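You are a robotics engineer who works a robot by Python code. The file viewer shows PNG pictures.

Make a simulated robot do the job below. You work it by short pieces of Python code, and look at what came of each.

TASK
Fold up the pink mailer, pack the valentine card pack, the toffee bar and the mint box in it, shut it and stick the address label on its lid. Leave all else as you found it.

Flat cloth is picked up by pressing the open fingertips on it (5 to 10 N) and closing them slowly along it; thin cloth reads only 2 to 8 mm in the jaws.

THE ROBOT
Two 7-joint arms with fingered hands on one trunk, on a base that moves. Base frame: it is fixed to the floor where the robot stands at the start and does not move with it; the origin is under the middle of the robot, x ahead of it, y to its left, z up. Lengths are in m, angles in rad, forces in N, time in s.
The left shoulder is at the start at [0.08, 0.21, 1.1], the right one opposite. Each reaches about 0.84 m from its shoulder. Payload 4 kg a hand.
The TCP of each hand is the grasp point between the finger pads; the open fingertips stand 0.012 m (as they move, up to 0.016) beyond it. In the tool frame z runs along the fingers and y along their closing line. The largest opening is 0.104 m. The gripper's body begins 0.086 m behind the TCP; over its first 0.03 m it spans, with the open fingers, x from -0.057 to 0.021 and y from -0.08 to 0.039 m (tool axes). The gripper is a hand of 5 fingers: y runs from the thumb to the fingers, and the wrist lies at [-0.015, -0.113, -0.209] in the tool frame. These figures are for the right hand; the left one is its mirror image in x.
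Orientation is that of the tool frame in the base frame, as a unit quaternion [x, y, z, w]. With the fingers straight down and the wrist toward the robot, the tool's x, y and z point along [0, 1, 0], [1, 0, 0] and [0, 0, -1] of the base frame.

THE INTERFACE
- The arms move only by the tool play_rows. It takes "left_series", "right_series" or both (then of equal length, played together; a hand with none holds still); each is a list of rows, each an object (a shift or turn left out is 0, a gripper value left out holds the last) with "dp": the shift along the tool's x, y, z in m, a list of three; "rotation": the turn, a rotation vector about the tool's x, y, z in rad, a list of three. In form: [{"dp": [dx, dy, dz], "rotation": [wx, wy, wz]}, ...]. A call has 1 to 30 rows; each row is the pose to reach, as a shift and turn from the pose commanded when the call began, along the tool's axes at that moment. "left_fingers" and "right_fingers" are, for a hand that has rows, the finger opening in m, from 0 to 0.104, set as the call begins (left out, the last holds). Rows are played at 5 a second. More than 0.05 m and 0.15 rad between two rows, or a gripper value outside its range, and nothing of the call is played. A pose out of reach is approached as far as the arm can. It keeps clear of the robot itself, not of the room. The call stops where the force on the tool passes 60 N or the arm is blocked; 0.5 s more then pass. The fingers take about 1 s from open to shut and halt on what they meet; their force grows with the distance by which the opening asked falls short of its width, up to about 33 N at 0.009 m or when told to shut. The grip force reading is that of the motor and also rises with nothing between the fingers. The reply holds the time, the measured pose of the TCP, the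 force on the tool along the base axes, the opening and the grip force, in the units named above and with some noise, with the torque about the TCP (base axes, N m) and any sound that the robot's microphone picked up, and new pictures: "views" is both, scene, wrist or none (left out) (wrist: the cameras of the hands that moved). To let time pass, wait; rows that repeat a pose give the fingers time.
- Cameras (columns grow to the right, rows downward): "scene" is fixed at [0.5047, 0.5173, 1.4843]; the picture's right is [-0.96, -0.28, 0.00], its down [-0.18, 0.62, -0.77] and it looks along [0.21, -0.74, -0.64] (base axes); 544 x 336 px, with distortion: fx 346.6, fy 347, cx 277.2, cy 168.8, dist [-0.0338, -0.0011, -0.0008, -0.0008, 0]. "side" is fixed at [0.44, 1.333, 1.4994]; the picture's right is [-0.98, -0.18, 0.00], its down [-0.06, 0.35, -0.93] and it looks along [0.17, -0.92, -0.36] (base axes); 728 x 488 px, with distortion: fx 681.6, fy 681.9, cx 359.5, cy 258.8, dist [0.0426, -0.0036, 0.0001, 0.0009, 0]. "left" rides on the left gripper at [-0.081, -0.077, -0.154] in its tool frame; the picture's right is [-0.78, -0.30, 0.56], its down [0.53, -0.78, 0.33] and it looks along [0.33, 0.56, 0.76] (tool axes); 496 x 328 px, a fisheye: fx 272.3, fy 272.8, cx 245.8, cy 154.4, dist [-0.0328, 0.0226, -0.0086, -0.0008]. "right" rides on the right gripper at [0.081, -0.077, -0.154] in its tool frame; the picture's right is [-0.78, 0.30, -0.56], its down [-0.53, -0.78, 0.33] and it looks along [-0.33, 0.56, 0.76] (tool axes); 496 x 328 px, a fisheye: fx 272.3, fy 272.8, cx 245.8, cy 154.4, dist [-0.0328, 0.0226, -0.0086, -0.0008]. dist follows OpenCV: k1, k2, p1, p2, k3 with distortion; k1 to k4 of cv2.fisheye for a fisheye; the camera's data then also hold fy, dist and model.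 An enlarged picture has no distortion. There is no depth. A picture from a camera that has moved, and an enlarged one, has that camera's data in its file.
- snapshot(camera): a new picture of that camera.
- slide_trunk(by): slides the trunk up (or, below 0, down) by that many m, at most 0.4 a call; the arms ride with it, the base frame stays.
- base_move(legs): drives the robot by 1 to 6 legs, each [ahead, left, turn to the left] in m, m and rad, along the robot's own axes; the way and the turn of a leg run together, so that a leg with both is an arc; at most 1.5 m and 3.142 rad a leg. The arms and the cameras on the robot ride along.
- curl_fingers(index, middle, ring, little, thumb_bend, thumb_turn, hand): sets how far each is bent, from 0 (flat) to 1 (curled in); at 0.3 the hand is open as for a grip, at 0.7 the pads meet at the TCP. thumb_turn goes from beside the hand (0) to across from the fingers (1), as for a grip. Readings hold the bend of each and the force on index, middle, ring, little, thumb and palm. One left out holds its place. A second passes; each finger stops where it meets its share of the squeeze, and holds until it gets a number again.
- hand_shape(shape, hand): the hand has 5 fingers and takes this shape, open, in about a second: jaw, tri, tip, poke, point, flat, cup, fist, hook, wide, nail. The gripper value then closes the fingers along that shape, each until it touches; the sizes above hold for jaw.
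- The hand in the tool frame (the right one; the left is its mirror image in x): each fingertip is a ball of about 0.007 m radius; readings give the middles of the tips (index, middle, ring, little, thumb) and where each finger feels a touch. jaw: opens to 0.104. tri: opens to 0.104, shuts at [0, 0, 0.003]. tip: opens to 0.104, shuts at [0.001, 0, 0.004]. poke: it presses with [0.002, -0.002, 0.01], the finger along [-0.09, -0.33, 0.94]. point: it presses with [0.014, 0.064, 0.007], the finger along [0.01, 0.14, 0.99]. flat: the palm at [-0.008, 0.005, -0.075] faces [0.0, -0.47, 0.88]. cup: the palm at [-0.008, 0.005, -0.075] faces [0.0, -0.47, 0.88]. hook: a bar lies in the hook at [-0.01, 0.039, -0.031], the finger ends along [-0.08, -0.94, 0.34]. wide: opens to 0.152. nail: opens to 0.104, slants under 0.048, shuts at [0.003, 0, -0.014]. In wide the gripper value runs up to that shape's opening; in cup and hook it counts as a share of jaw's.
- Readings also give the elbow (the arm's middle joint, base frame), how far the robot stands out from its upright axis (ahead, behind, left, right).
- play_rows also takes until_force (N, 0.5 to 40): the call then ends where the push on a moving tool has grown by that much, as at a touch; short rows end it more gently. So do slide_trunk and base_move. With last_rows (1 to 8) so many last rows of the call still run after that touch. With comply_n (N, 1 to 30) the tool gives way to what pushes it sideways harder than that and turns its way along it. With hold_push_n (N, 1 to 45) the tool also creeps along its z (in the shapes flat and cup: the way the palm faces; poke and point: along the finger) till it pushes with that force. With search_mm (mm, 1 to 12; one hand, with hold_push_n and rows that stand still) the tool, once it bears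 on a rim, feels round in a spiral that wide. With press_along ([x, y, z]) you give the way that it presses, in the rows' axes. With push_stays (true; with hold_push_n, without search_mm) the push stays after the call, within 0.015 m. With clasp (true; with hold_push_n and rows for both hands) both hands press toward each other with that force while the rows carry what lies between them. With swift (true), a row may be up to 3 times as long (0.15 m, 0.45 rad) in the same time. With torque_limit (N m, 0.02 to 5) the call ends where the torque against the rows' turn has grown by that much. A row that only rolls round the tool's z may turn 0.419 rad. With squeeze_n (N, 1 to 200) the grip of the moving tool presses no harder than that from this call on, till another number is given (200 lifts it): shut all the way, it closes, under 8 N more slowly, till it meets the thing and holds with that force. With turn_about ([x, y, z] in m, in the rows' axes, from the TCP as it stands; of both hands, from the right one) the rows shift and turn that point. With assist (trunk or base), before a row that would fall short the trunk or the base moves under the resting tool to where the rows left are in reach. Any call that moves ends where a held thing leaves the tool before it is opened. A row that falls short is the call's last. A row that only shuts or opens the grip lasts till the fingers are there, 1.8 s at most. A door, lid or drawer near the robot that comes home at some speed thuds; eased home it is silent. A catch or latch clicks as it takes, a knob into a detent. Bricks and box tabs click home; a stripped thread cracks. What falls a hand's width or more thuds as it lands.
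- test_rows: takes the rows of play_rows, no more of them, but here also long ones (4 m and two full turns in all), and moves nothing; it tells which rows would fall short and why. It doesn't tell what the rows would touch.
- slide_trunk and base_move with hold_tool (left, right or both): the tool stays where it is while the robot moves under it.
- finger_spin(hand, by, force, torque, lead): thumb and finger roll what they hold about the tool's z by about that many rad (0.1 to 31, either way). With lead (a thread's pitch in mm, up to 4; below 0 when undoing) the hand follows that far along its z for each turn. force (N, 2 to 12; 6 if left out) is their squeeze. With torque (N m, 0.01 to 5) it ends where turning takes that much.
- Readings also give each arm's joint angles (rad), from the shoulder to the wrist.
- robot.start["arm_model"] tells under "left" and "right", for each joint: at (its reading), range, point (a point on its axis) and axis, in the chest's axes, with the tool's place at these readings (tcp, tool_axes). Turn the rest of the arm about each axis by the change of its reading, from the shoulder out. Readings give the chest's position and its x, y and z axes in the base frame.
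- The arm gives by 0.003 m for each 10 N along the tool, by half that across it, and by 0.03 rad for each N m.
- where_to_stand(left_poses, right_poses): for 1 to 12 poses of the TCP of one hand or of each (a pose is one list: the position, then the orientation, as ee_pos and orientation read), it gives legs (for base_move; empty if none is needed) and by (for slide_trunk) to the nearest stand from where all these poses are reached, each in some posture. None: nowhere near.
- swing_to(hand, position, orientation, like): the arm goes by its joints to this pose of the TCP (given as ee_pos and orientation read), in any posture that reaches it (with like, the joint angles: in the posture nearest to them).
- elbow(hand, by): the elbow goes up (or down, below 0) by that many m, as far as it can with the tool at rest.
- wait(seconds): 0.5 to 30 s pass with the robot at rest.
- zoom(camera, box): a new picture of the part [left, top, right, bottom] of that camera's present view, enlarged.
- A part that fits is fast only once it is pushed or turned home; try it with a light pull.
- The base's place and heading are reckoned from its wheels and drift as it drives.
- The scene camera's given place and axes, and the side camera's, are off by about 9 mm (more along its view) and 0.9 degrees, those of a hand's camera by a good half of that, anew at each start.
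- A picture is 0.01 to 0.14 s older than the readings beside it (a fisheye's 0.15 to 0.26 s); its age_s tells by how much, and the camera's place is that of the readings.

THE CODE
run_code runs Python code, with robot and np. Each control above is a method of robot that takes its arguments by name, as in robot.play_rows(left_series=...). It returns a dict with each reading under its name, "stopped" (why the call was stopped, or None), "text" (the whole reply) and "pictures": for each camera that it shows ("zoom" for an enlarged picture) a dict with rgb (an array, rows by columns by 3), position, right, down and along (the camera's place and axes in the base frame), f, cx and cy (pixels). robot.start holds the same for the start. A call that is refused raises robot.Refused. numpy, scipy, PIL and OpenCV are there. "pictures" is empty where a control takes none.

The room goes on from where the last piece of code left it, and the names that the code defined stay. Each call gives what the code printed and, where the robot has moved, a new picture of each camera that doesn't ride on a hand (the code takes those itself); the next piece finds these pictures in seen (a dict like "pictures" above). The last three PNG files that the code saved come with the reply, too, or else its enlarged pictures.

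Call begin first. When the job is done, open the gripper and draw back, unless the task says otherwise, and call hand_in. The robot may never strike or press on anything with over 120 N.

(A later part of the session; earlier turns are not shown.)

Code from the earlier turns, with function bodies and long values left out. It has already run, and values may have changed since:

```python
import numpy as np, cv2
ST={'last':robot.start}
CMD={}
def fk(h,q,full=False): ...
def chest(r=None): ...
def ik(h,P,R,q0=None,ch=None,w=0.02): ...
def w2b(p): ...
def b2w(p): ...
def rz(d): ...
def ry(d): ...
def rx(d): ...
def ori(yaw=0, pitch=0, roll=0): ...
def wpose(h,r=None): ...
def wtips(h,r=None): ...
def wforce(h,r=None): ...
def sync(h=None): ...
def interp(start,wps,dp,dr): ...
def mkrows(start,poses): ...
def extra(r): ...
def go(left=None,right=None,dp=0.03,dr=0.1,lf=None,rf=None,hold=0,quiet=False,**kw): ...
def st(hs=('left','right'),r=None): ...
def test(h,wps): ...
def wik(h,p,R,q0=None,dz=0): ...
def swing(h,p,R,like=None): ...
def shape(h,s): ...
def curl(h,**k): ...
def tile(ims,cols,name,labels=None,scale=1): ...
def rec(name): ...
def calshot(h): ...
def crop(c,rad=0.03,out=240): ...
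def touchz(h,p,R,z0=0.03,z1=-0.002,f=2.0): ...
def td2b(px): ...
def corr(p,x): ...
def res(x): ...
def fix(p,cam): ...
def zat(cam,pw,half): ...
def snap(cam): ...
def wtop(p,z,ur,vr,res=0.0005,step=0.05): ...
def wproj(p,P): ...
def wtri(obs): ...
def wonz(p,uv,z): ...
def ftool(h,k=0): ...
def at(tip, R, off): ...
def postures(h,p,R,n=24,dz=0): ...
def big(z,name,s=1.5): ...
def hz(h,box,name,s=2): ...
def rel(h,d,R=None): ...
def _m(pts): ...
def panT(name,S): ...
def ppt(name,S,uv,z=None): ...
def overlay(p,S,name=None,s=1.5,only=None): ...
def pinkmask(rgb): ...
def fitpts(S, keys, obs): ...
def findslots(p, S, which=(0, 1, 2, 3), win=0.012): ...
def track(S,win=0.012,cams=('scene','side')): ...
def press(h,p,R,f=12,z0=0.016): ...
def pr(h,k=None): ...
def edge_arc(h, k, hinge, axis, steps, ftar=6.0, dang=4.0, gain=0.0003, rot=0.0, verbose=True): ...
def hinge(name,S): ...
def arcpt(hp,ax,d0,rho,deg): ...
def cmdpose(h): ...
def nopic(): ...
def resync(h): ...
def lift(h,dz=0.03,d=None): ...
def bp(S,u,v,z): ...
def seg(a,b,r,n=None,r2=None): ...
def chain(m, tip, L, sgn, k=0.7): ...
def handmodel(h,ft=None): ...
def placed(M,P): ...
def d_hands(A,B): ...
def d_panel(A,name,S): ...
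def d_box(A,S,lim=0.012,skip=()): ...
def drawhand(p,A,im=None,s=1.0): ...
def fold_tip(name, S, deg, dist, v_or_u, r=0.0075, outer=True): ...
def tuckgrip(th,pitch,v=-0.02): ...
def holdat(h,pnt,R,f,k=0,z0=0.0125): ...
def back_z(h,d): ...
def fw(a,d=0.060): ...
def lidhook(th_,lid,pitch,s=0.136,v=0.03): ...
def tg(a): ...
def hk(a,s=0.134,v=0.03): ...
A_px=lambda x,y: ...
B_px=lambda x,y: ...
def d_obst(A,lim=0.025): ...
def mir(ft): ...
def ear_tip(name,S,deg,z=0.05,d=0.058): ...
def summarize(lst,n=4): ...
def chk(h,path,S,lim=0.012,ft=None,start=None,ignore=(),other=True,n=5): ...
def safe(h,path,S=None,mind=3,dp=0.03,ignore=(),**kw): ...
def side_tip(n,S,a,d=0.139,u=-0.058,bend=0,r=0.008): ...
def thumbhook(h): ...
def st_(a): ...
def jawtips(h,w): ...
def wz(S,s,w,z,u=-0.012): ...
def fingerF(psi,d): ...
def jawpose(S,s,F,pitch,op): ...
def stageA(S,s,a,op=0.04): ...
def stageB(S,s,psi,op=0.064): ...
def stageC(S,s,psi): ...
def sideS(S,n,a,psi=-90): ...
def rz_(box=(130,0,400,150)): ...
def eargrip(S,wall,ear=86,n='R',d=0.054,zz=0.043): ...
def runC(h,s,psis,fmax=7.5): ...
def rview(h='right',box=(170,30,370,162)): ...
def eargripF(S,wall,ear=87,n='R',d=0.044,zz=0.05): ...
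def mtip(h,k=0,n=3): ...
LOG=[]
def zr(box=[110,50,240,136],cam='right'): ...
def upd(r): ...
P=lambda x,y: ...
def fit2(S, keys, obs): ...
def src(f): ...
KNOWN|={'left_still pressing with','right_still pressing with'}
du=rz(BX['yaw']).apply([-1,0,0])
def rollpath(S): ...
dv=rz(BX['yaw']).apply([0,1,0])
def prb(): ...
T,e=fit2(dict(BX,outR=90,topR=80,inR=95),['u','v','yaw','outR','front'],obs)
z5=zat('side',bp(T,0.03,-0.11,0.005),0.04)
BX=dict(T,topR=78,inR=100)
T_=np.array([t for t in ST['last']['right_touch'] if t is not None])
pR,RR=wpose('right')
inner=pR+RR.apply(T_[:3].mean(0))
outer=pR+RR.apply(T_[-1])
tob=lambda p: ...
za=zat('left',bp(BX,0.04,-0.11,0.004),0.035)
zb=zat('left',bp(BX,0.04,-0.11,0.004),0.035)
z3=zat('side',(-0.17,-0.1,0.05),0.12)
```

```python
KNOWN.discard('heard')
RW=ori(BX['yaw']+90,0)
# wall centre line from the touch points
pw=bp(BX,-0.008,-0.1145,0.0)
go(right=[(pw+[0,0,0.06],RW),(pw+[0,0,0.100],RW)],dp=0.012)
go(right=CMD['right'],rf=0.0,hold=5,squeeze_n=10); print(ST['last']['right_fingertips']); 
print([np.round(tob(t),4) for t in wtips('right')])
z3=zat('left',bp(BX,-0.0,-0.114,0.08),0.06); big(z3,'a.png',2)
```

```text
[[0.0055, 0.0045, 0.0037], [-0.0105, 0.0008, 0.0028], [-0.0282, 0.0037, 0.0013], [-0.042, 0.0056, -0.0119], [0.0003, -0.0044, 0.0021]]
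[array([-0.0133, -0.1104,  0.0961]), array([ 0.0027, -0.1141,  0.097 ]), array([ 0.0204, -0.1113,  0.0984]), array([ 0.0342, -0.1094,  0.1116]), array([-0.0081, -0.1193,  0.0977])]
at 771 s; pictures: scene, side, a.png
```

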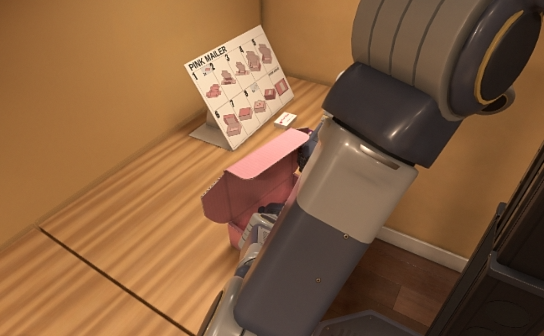

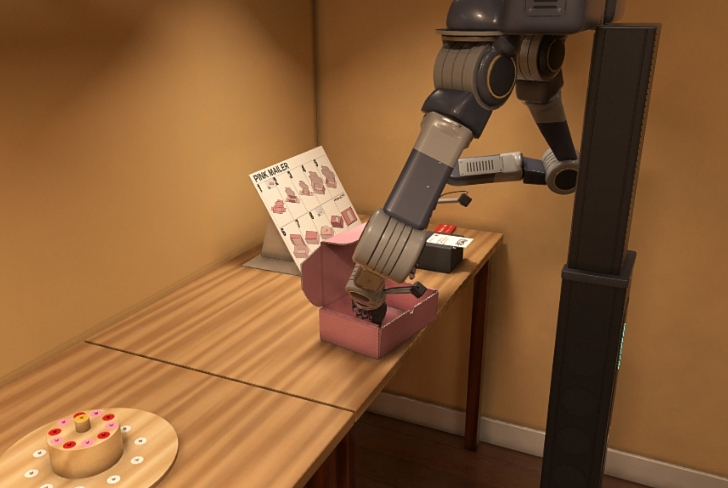

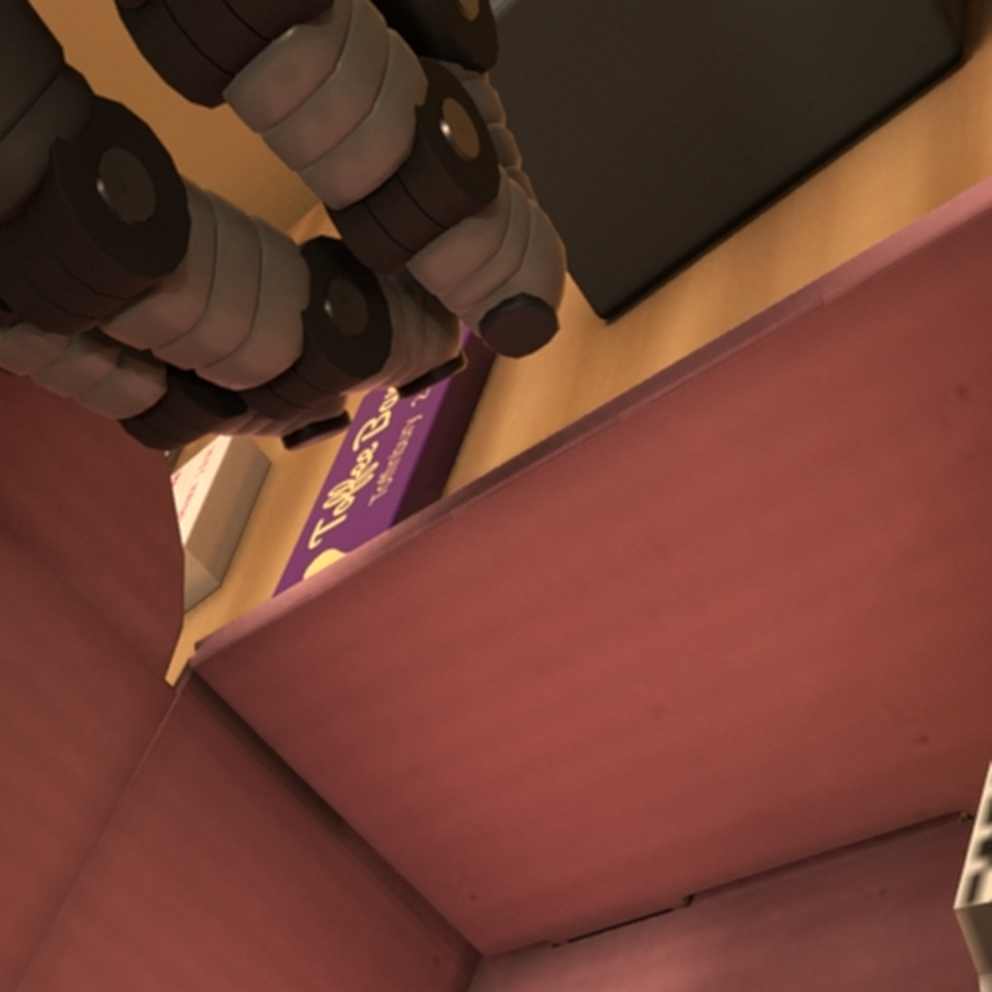

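```python
go(right=(pw-dv*0.001+[0,0,0.0915],RW),dp=0.006)
for k in range(14):
    r=go(right=rel('right',[0,0,-0.0015]),dp=0.0015,hold=1); F=wforce('right'); print(round(CMD['right'][0][2],4),wpose('right')[0][2].round(4),np.round(F,1),r['right_finger forces'])
    if F[2]>19 or abs(F[1])>8 or r['stopped']: break
za=zat('left',bp(BX,0.04,-0.11,0.004),0.035); z3=zat('left',bp(BX,-0.0,-0.114,0.06),0.06); tile([za['rgb'],z3['rgb']],2,'a.png',scale=1.5)
print([np.round(tob(t),4) for t in wtips('right')])
```

```text
0.09 0.089 [0.5 0.2 0.2] [0.0, 0.1, 0.0, 0.1, 0.0, 0.0]
0.0885 0.088 [ 1.  -0.3  1.3] [0.0, 0.0, 0.1, 0.0, 0.0, 0.1]
0.087 0.0867 [-0.7 -0.3  0.7] [0.1, 0.0, 0.0, 0.0, 0.0, 0.1]
0.0855 0.0855 [ 0.7 -0.2  2.5] [0.0, 0.0, 0.0, 0.0, 0.0, 0.0]
0.084 0.0851 [ 0.1 -1.2  4.8] [0.0, 4.8, 0.0, 0.0, 0.1, 0.0]
0.0825 0.0862 [0.5 0.1 7.6] [0.0, 6.4, 0.0, 0.0, 0.0, 0.0]
0.081 0.0858 [0.6 0.4 9.5] [0.0, 8.2, 0.1, 0.1, 0.0, 0.1]
0.0795 0.0856 [-0.  -0.2 11.1] [0.1, 9.0, 0.0, 0.1, 0.0, 0.0]
0.078 0.083 [ 1.2  0.5 13.4] [9.6, 7.6, 0.0, 0.0, 0.1, 0.0]
0.0765 0.0846 [ 2.8  0.5 17.8] [0.1, 12.1, 0.0, 0.0, 0.1, 0.0]
0.075 0.0844 [ 0.7  0.6 21.1] [0.1, 12.5, 0.1, 0.0, 0.0, 0.1]
[array([-0.0124, -0.1104,  0.0802]), array([ 0.004 , -0.1144,  0.0838]), array([ 0.0216, -0.1136,  0.0851]), array([ 0.0358, -0.1118,  0.0966]), array([-0.0064, -0.1197,  0.0817])]
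at 780 s; pictures: scene, side, a.png
```

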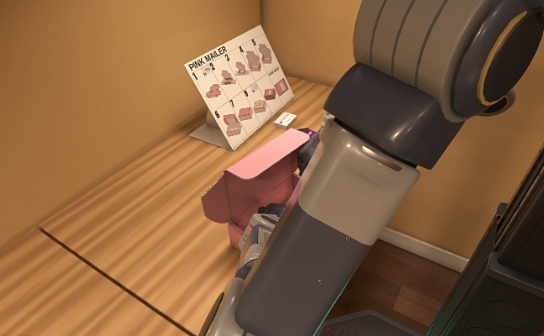

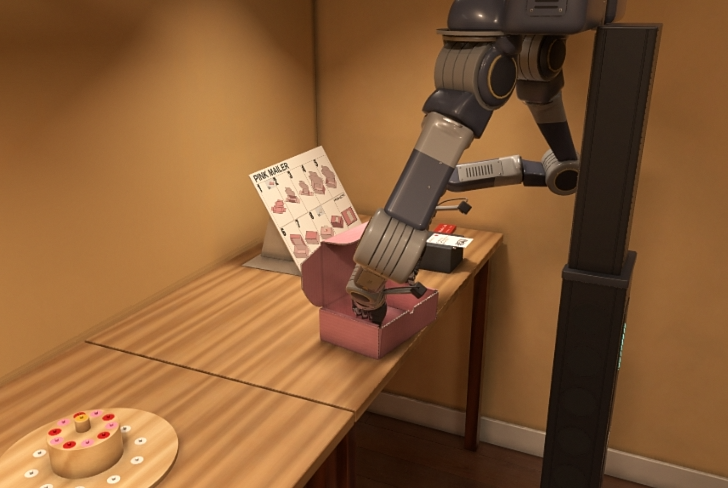

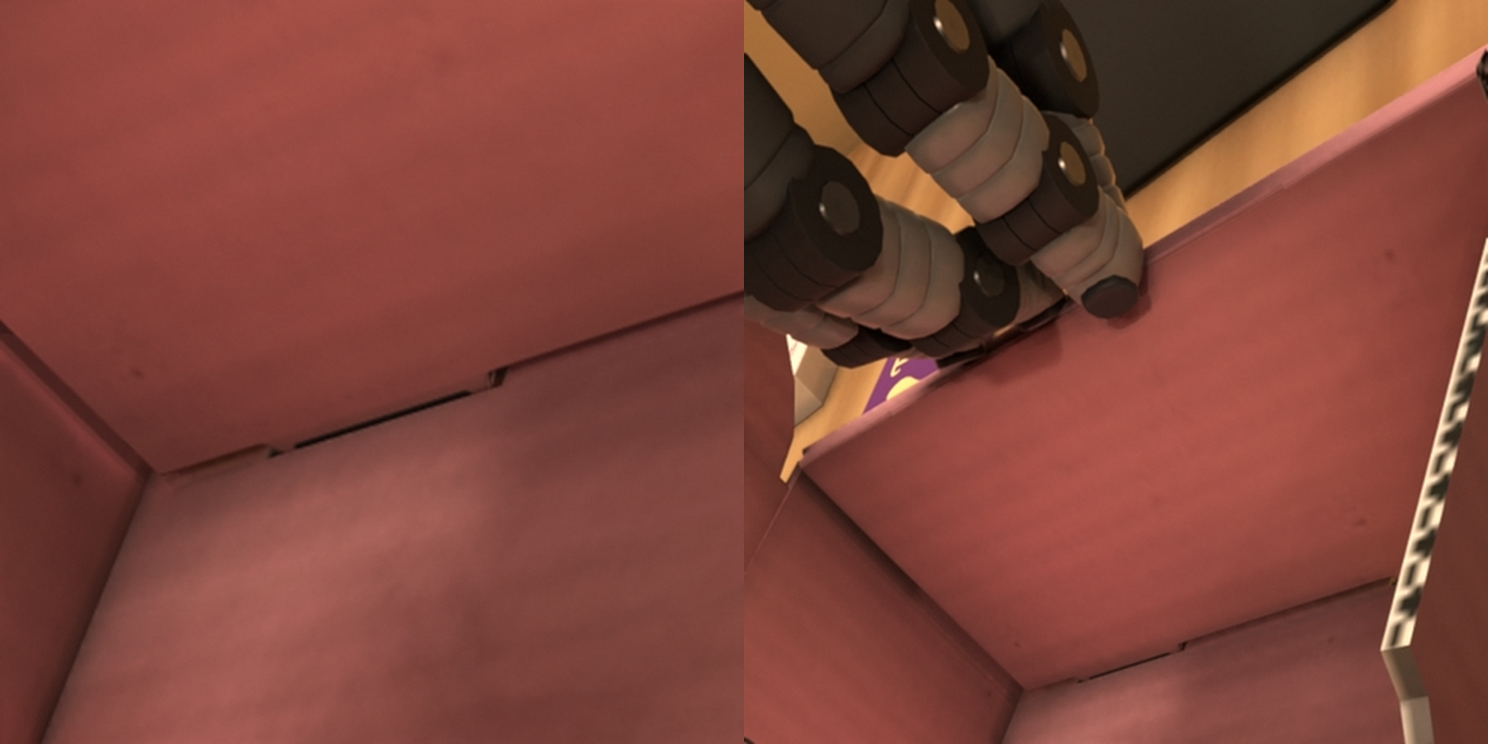

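```python
go(right=rel('right',[0,0,0.005]),dp=0.002,hold=1); prb()
lift('left',0.02)
LW=ori(BX['yaw']-90,0); pwl=bp(BX,-0.012,0.1150,0)
pl=[(bp(BX,-0.02,0.025,0.075),ori(-72,8)),(bp(BX,-0.035,0.06,0.115),ori(-85,3)),(pwl+du*0.012+[0,0,0.115],LW)]
print(chk('left',pl,BX,lim=0.02)); print(test('left',pl+[(pwl+[0,0,0.075],LW)]))
print(chk('left',[(pwl+[0,0,0.1],LW)],BX,lim=0.02,ft=jawtips('left',0.104),start=pl[-1]))
```

```text
R [ 0.2  0.4 10.8] [0.1, 9.5, 0.0, 0.0, 0.0, 0.0] L [-0.5  0.1 14.1] [-0.1269  0.0201  0.0097]
[(12, 'palm', 'tuck')]
every row is in reach
left fingertips at the last pose, as now bent (base frame): [[0.683, 0.069, 0.873], [0.695, 0.068, 0.923], [0.711, 0.064, 0.931], [0.723, 0.06, 0.938], [0.68, 0.074, 0.917]]
[]
at 781 s; pictures: scene, side
```

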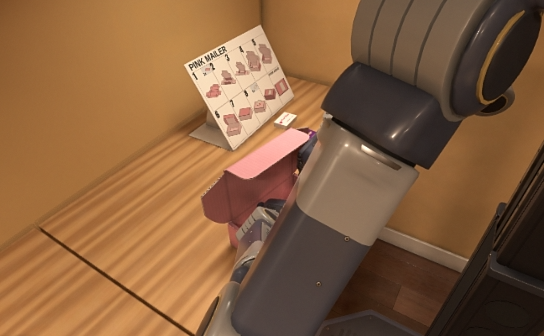

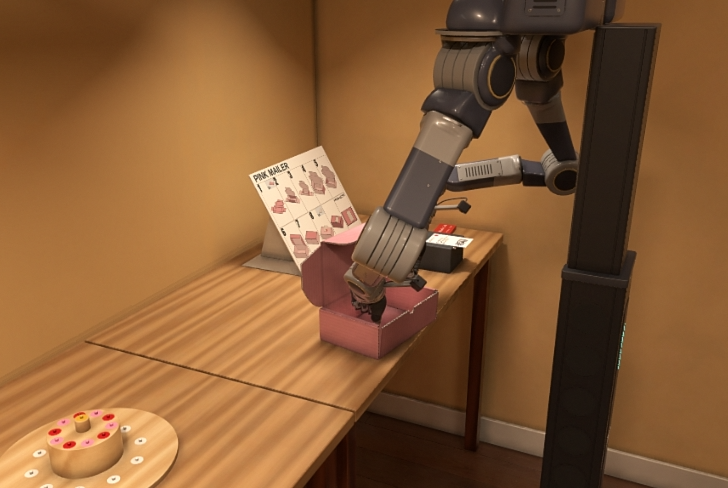

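```python
pl[0]=(bp(BX,-0.028,0.03,0.075),ori(-72,8)); pl[1]=(bp(BX,-0.042,0.07,0.115),ori(-85,3))
go(left=pl,dp=0.015); shape('left','jaw'); go(left=CMD['left'],lf=0.035,hold=4,squeeze_n=200); st()
za=zat('right',bp(BX,0.04,0.11,0.004),0.035); zb=zat('right',bp(BX,0.0,0.11,0.05),0.12); tile([za['rgb'],zb['rgb']],2,'a.png',scale=1.5)
z2=zat('side',(-0.11,0.02,0.05),0.2); overlay(z2,BX,'b.png',1.6)
```

```text
left t 788.4 p [-0.1218  0.1088  0.1135] err [-0.3  0.3 -1.5] rerr [-0.     0.002 -0.001] F [-0.2  0.   0.4] w 0.0339 ff [0.1, 0.0, 0.1, 0.1, 0.1, 0.0] q [1.066, 1.021, -2.128, 1.614, 1.625, -0.822, -1.304]
right t 788.4 p [-0.1464 -0.1181  0.0846] err [2.4 3.  4.6] rerr [ 0.002  0.    -0.003] F [0.1 0.7 8.9] w 0.0 ff [0.0, 7.0, 0.0, 0.1, 0.0, 0.0] q [-1.203, -0.445, 0.834, 1.707, 0.942, -1.112, -1.218]
    right_touch [None, [-0.006, -0.0025, 0.0059], None, None, None]
at 788 s; pictures: scene, side, a.png, b.png
```

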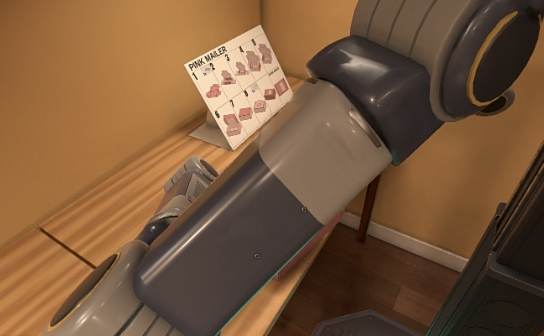

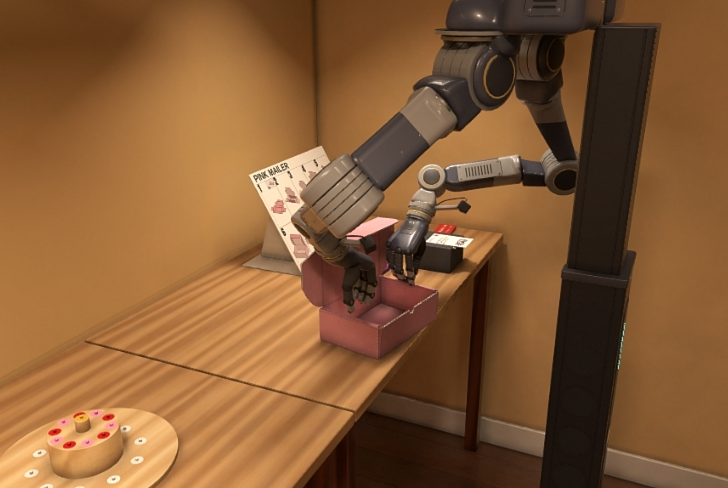

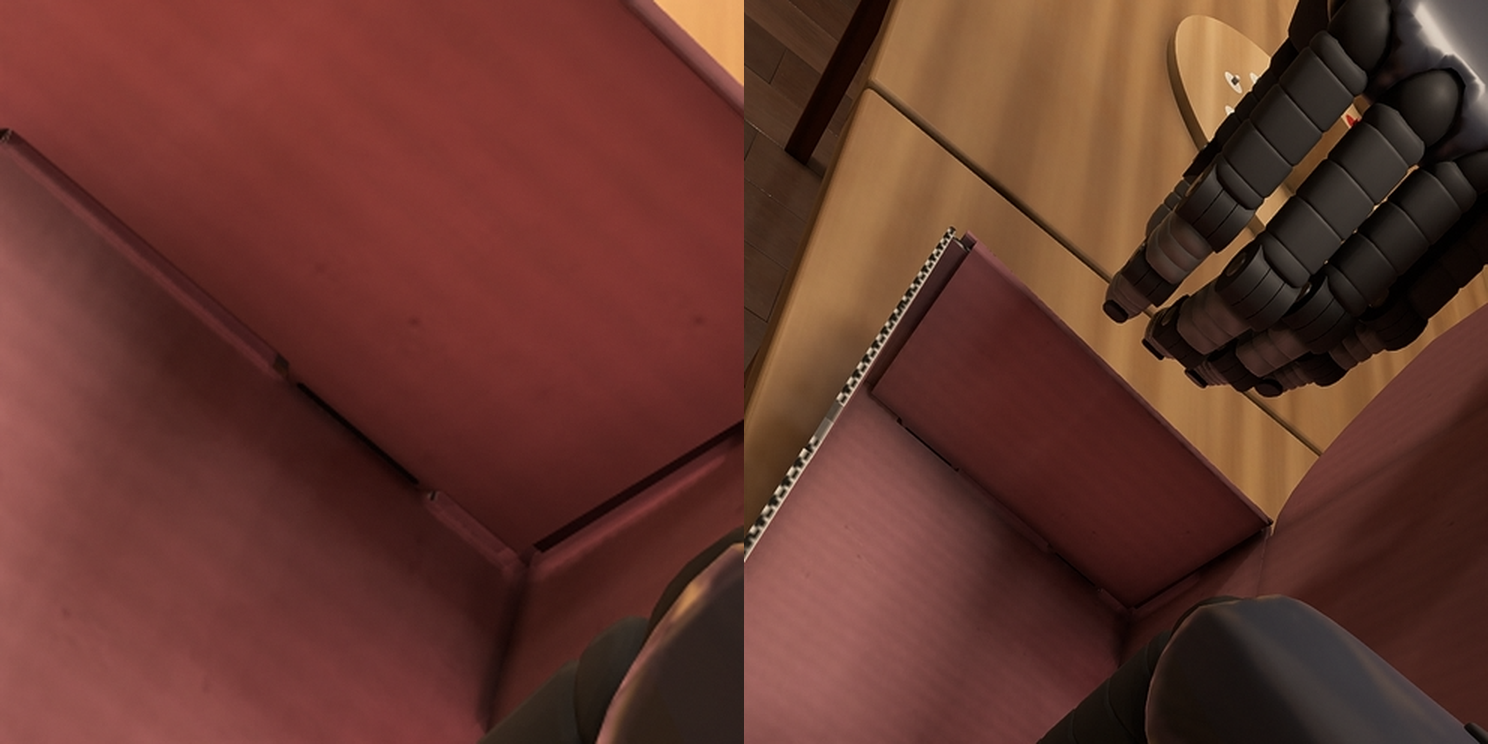

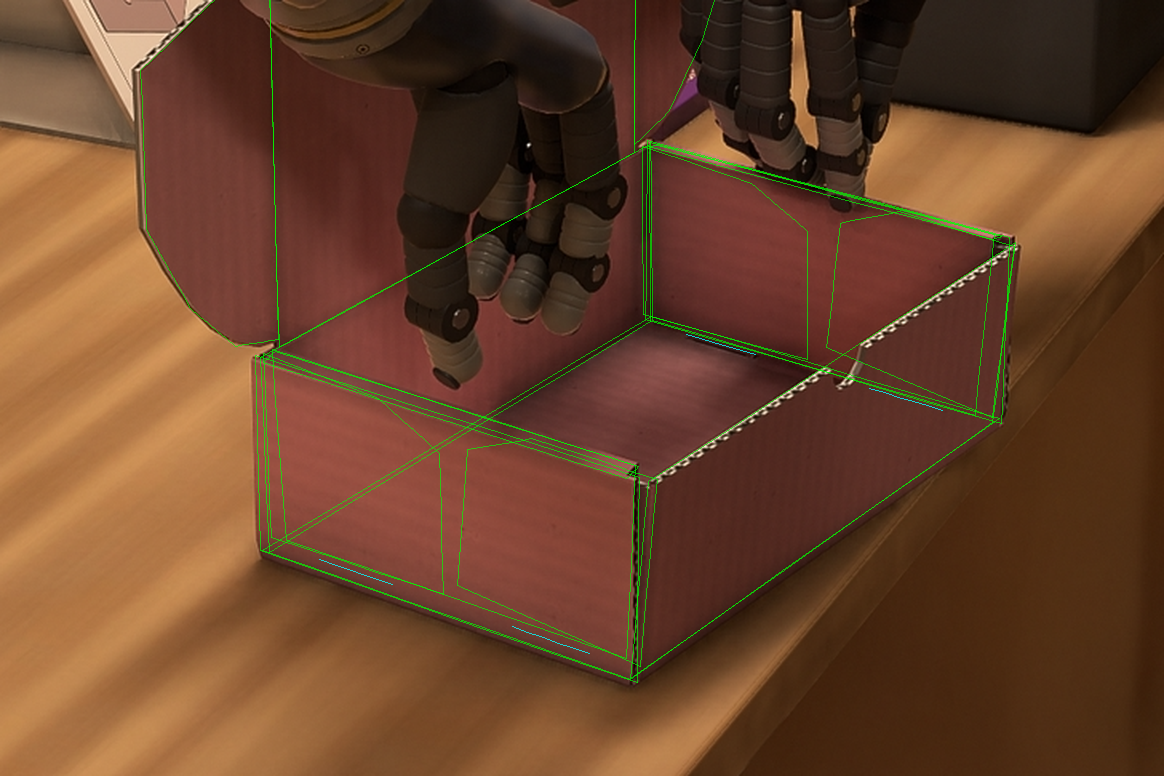

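```python
go(left=[(pwl+[0,0,0.1],LW),(pwl+[0,0,0.045],LW)],dp=0.012)
r=go(left=CMD['left'],lf=0.0,hold=10,squeeze_n=10); st('left')
def touchW(h):
    p,R=wpose(h); return [None if t is None else np.round(tob(p+R.apply(t)),4) for t in ST['last'].get(h+'_touch',[None]*5)]
print(touchW('left'))
za=zat('right',bp(BX,0.04,0.11,0.004),0.035)
r=go(left=CMD['left'],lf=0.03,hold=5,squeeze_n=200)
zb=zat('right',bp(BX,0.04,0.11,0.004),0.035); tile([za['rgb'],zb['rgb']],2,'a.png',scale=1.5)
```

```text
left t 793.8 p [-0.1099  0.1047  0.0453] err [-0.2 -1.4  0.3] rerr [-0.     0.002 -0.003] F [-1.2 -0.8  0.3] w 0.005 ff [4.9, 3.0, 1.3, 1.6, 9.5, 0.1] q [0.997, 0.864, -2.117, 1.349, 1.655, -0.796, -1.496]
    left_touch [[-0.0047, 0.0046, 0.0046], [0.0114, 0.0051, 0.0044], [0.0283, 0.0047, -0.0001], [0.0432, 0.0048, -0.0119], [0.0003, -0.0054, 0.0027]]
[array([-0.0167,  0.109 ,  0.0407]), array([-0.0006,  0.1085,  0.0409]), array([0.0163, 0.1088, 0.0453]), array([0.0313, 0.1087, 0.0571]), array([-0.0116,  0.119 ,  0.0426])]
at 796 s; pictures: scene, side, a.png
```

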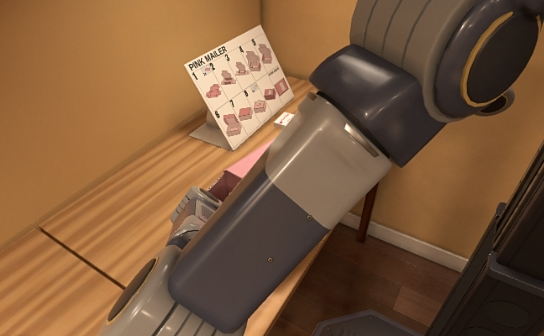

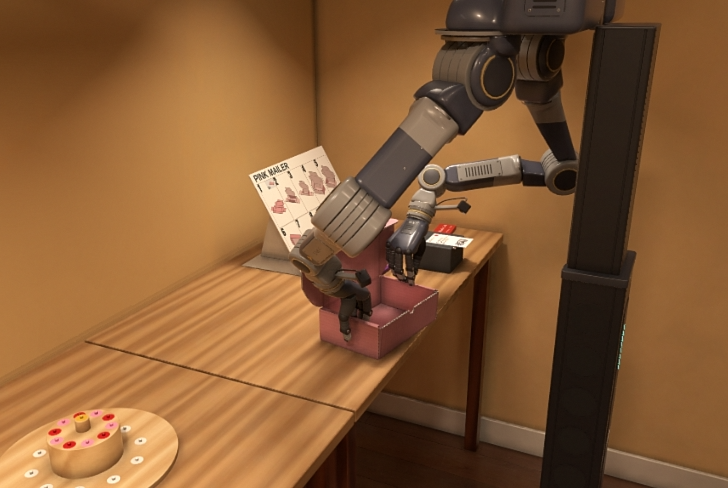

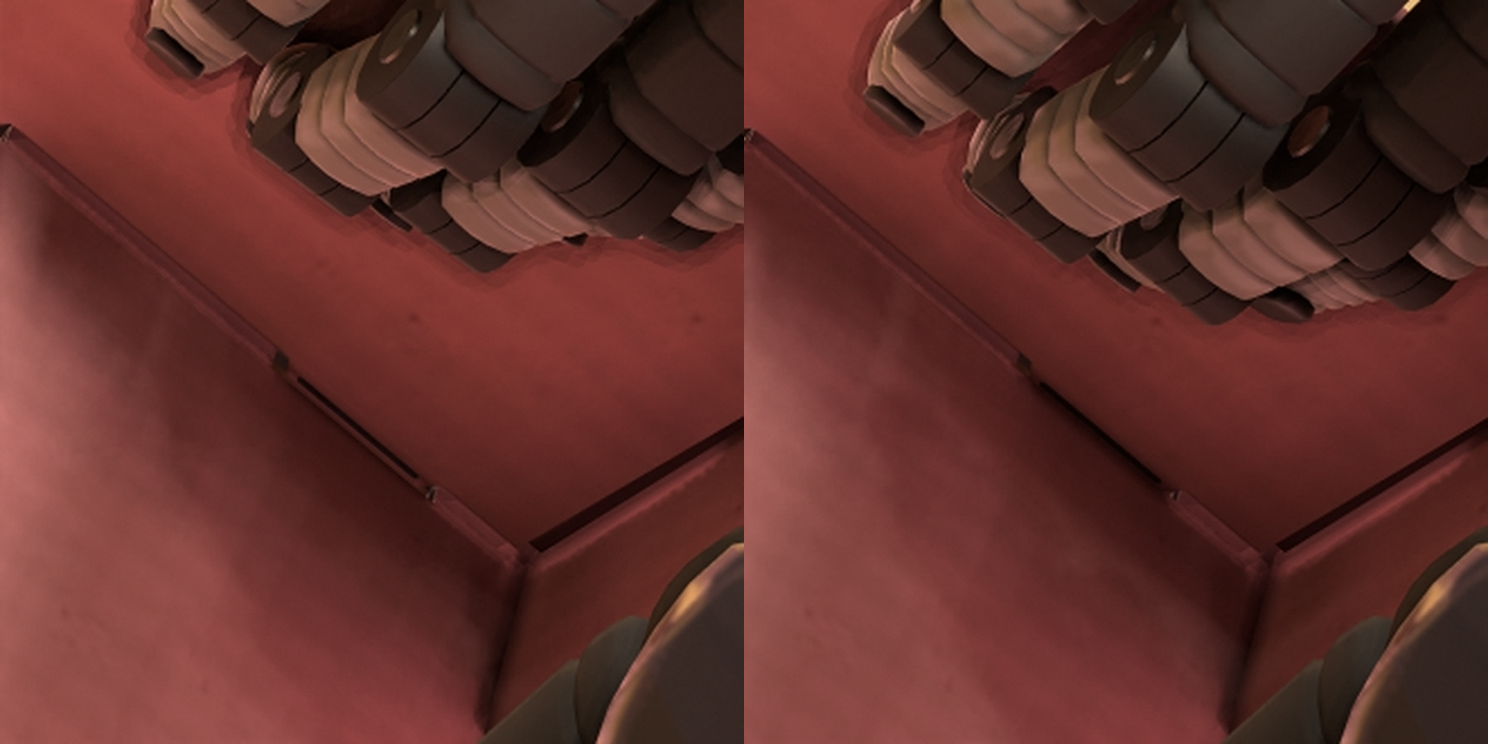

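```python
go(left=[(pwl+dv*0.001+[0,0,0.1],LW)],dp=0.012)
go(left=CMD['left'],lf=0.0,hold=5,squeeze_n=10)
go(left=(pwl+dv*0.001+[0,0,0.090],LW),dp=0.005)
for k in range(16):
    r=go(left=rel('left',[0,0,-0.0017]),dp=0.002,hold=1); F=wforce('left'); print(round(CMD['left'][0][2],4),wpose('left')[0][2].round(4),np.round(F,1),r['left_finger forces'])
    if F[2]>30 or abs(F[1])>9 or r['stopped'] or 'heard' in r: break
print([np.round(tob(t),4) for t in wtips('left')])
za=zat('right',bp(BX,0.04,0.11,0.004),0.035); zb=zat('right',bp(BX,0.0,0.11,0.06),0.07); tile([za['rgb'],zb['rgb']],2,'a.png',scale=1.5)
```

```text
0.0883 0.0876 [ 0.8 -0.3  0.6] [0.0, 0.0, 0.0, 0.0, 0.1, 0.0]
0.0866 0.087 [0.8 0.3 2.2] [0.1, 0.0, 0.0, 0.1, 0.1, 0.1]
0.0849 0.0866 [0.7 0.3 4.8] [0.1, 0.0, 0.0, 0.1, 0.1, 0.1]
0.0832 0.0863 [ 1.2 -0.2  8.1] [14.7, 0.0, 0.0, 0.1, 0.0, 0.1]
  ** keys: {'heard': 'click, click'}
  > heard: click, click
0.0815 0.0857 [-0.7 -0.7 13.2] [19.8, 0.1, 0.0, 0.0, 0.0, 0.1]
[array([-0.0147,  0.1114,  0.0819]), array([0.0004, 0.1128, 0.0831]), array([0.0182, 0.1115, 0.0858]), array([0.0332, 0.1089, 0.0978]), array([-0.0082,  0.1186,  0.0838])]
at 803 s; pictures: scene, side, a.png
```

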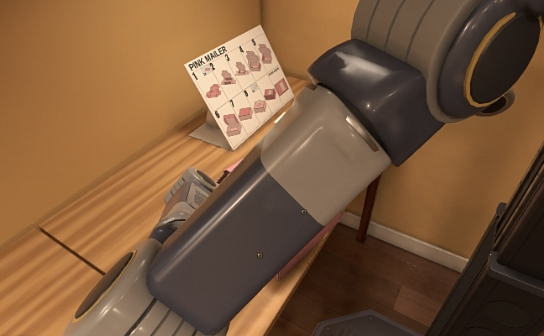

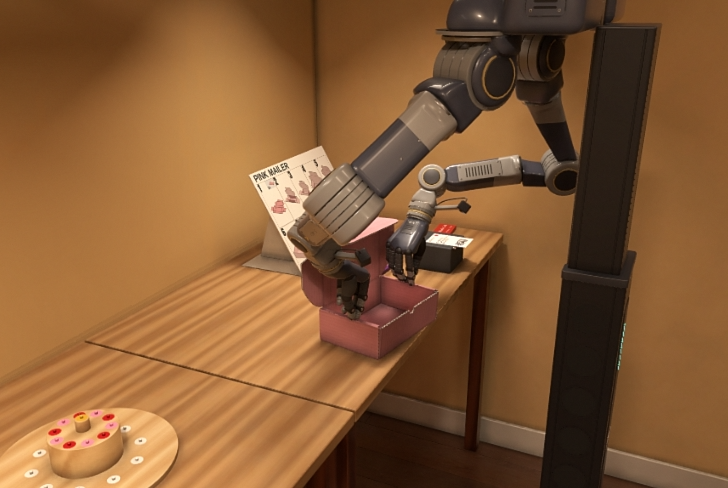

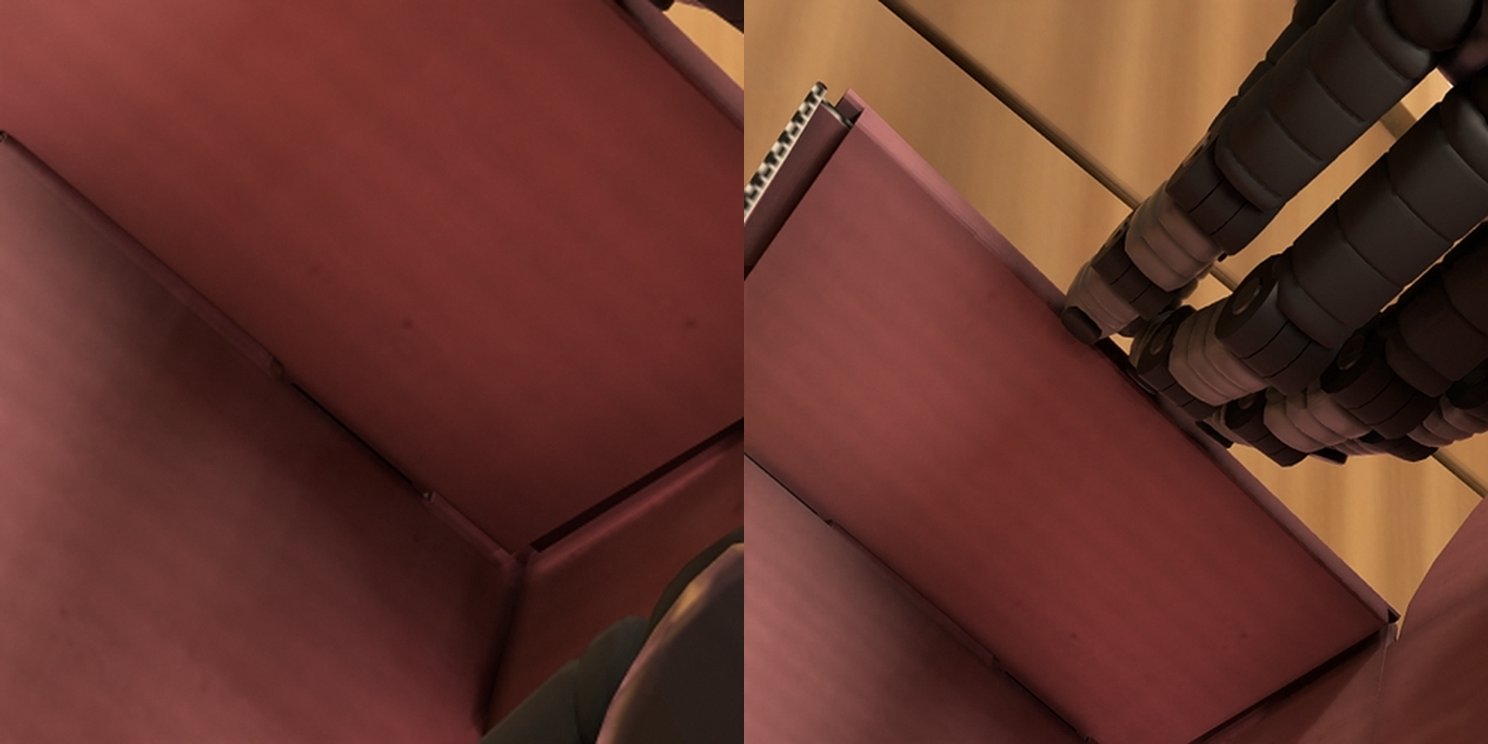

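```python
for k in range(8):
    r=go(left=rel('left',[0,0,-0.0017]),dp=0.002,hold=1); F=wforce('left'); print(round(CMD['left'][0][2],4),wpose('left')[0][2].round(4),np.round(F,1),r['left_finger forces'])
    if F[2]>30 or abs(F[1])>9 or r['stopped']: break
print([np.round(tob(t),4) for t in wtips('left')])
upd(robot.wait(seconds=2))
za=zat('right',bp(BX,0.04,0.11,0.004),0.03)
go(left=(pwl+dv*0.001+[0,0,0.098],LW),dp=0.004,hold=3)
zb=zat('right',bp(BX,0.04,0.11,0.004),0.03); tile([za['rgb'],zb['rgb']],2,'a.png',scale=1.5)
z2=zat('side',bp(BX,-0.06,0.115,0.065),0.04); z3=zat('side',bp(BX,-0.06,-0.115,0.065),0.045); tile([z2['rgb'],z3['rgb']],2,'b.png')
```

```text
0.0798 0.0855 [-1.4 -0.4 14.8] [21.0, 0.0, 0.1, 0.0, 0.0, 0.0]
0.0781 0.0853 [ 0.9 -0.1 19.6] [25.4, 0.1, 0.0, 0.0, 0.0, 0.1]
0.0764 0.0849 [-1.  -1.5 22.8] [27.1, 6.7, 0.1, 0.1, 0.1, 0.0]
0.0747 0.0844 [ 0.6 -1.  24.4] [28.2, 7.1, 0.0, 0.0, 0.1, 0.1]
0.073 0.0841 [ 0.6 -1.6 25.4] [28.8, 8.5, 0.0, 0.0, 0.0, 0.0]
  ! off target left [ 0.0006 -0.0049  0.0126] 0.008707770951155292
0.0839 0.0839 [-0.4 -1.2 29.7] [29.2, 11.9, 0.1, 0.1, 0.0, 0.0]
0.0822 0.0831 [-0.5 -1.1 33.1] [28.1, 14.3, 0.0, 0.0, 0.0, 0.0]
[array([-0.0178,  0.1118,  0.0802]), array([-0.0008,  0.1127,  0.0818]), array([0.0166, 0.1094, 0.0832]), array([0.0316, 0.1068, 0.0953]), array([-0.0105,  0.1189,  0.0802])]
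  ! off target left [-0.0028  0.0037 -0.0116] 0.002286747996767185
at 811 s; pictures: scene, side, a.png, b.png
```

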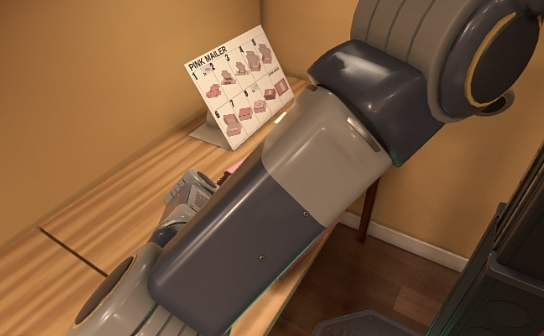

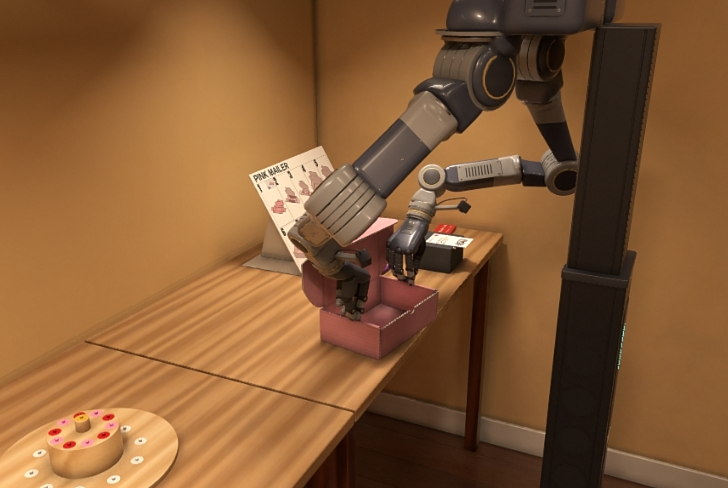

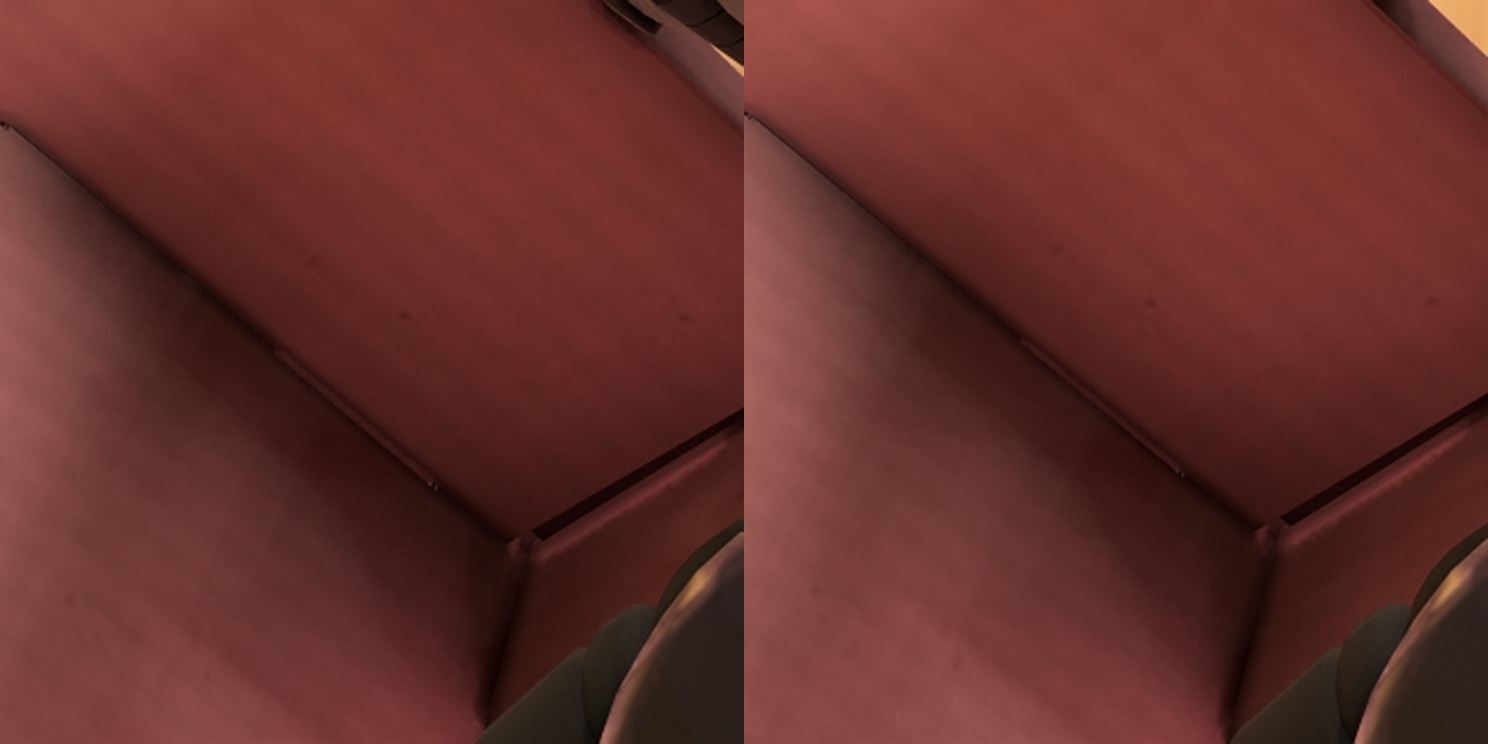

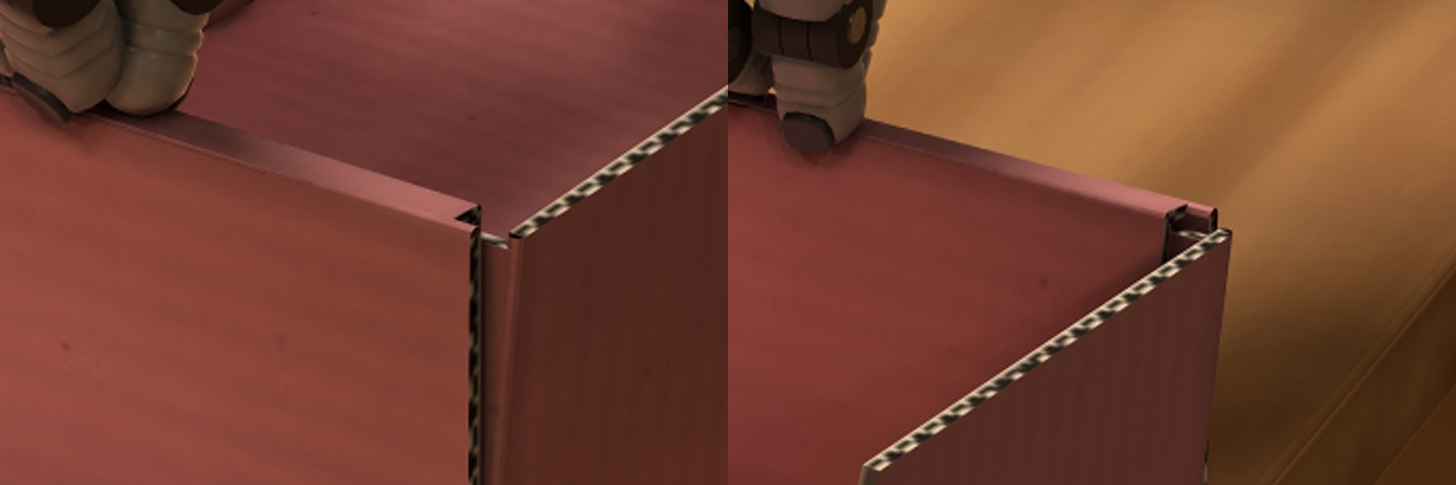

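```python
resync('left'); print(CMD['left'][0]); 
go(left=(pwl+dv*0.001+[0,0,0.10],LW),dp=0.004,hold=2)
zb=zat('right',bp(BX,0.04,0.11,0.004),0.03)
go(left=(pwl+dv*0.001+[0,0,0.0825],LW),dp=0.003,hold=2); prb()
resync('right'); go(right=(pw-dv*0.003+[0,0,0.094],RW),dp=0.004,hold=2)
go(right=(pw-dv*0.003+[0,0,0.086],RW),dp=0.004)
def press(h,fmax,step=0.0017,n=16):
    for k in range(n):
        tgt=rel(h,[0,0,-step]); r=go(**{h:tgt},dp=0.002,hold=1); 
        if not r['stopped']: CMD[h]=tgt
        F=wforce(h); print(round(CMD[h][0][2],4),wpose(h)[0][2].round(4),np.round(F,1),r[h+'_finger forces'])
        if F[2]>fmax or np.hypot(F[0],F[1])>9 or r['stopped']: break
press('right',31)
print([np.round(tob(t),4) for t in wtips('right')])
za=zat('left',bp(BX,0.04,-0.11,0.004),0.03); tile([zb['rgb'],za['rgb']],2,'a.png',scale=1.5)
```

```text
[-0.1102  0.1124  0.0852]
R [ 0.1  2.4 10.5] [0.0, 7.5, 0.1, 0.0, 0.0, 0.0] L [-1.  -1.1  6.7] [-0.1138  0.1059  0.081 ]
0.0843 0.0857 [0.8 0.4 4.8] [0.0, 0.0, 0.0, 0.1, 0.0, 0.0]
0.0826 0.0866 [-1.6  0.3 10.1] [17.3, 0.0, 0.0, 0.0, 0.0, 0.0]
0.0809 0.0864 [-2.   0.9 11.1] [19.2, 0.0, 0.1, 0.0, 0.0, 0.0]
0.0792 0.0848 [-1.1  0.2 15.2] [21.4, 0.0, 0.1, 0.0, 0.0, 0.0]
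0.0775 0.0845 [-0.5  0.6 16.9] [23.6, 0.0, 0.0, 0.1, 0.0, 0.0]
0.0758 0.0842 [-0.6  0.9 19.8] [24.8, 0.0, 0.0, 0.1, 0.0, 0.0]
0.0741 0.085 [-1.9  0.6 23.3] [25.3, 10.6, 0.0, 0.0, 0.0, 0.1]
  ! off target right [0.0008 0.0056 0.012 ] 0.014871965505090427
0.0724 0.0844 [-0.7  2.  24.2] [21.1, 11.2, 0.1, 0.0, 0.0, 0.0]
  ! off target right [0.0007 0.0056 0.0135] 0.014871965505090427
0.0707 0.0842 [-1.6  1.1 29.7] [22.8, 15.0, 0.0, 0.0, 0.0, 0.0]
  ! off target right [-0.0001  0.005   0.0139] 0.012851774327027428
0.069 0.0829 [-1.1  0.7 30.7] [25.4, 15.7, 0.0, 0.0, 0.0, 0.0]
  ! off target right [0.0003 0.0055 0.0155] 0.01655080337042336
0.0673 0.0828 [-0.7  1.2 34. ] [23.1, 19.0, 0.0, 0.1, 0.1, 0.0]
[array([-0.0153, -0.1119,  0.0799]), array([ 0.001 , -0.1139,  0.0829]), array([ 0.0195, -0.1096,  0.0821]), array([ 0.0336, -0.1085,  0.0954]), array([-0.0078, -0.1185,  0.0796])]
at 825 s; pictures: scene, side, a.png
```

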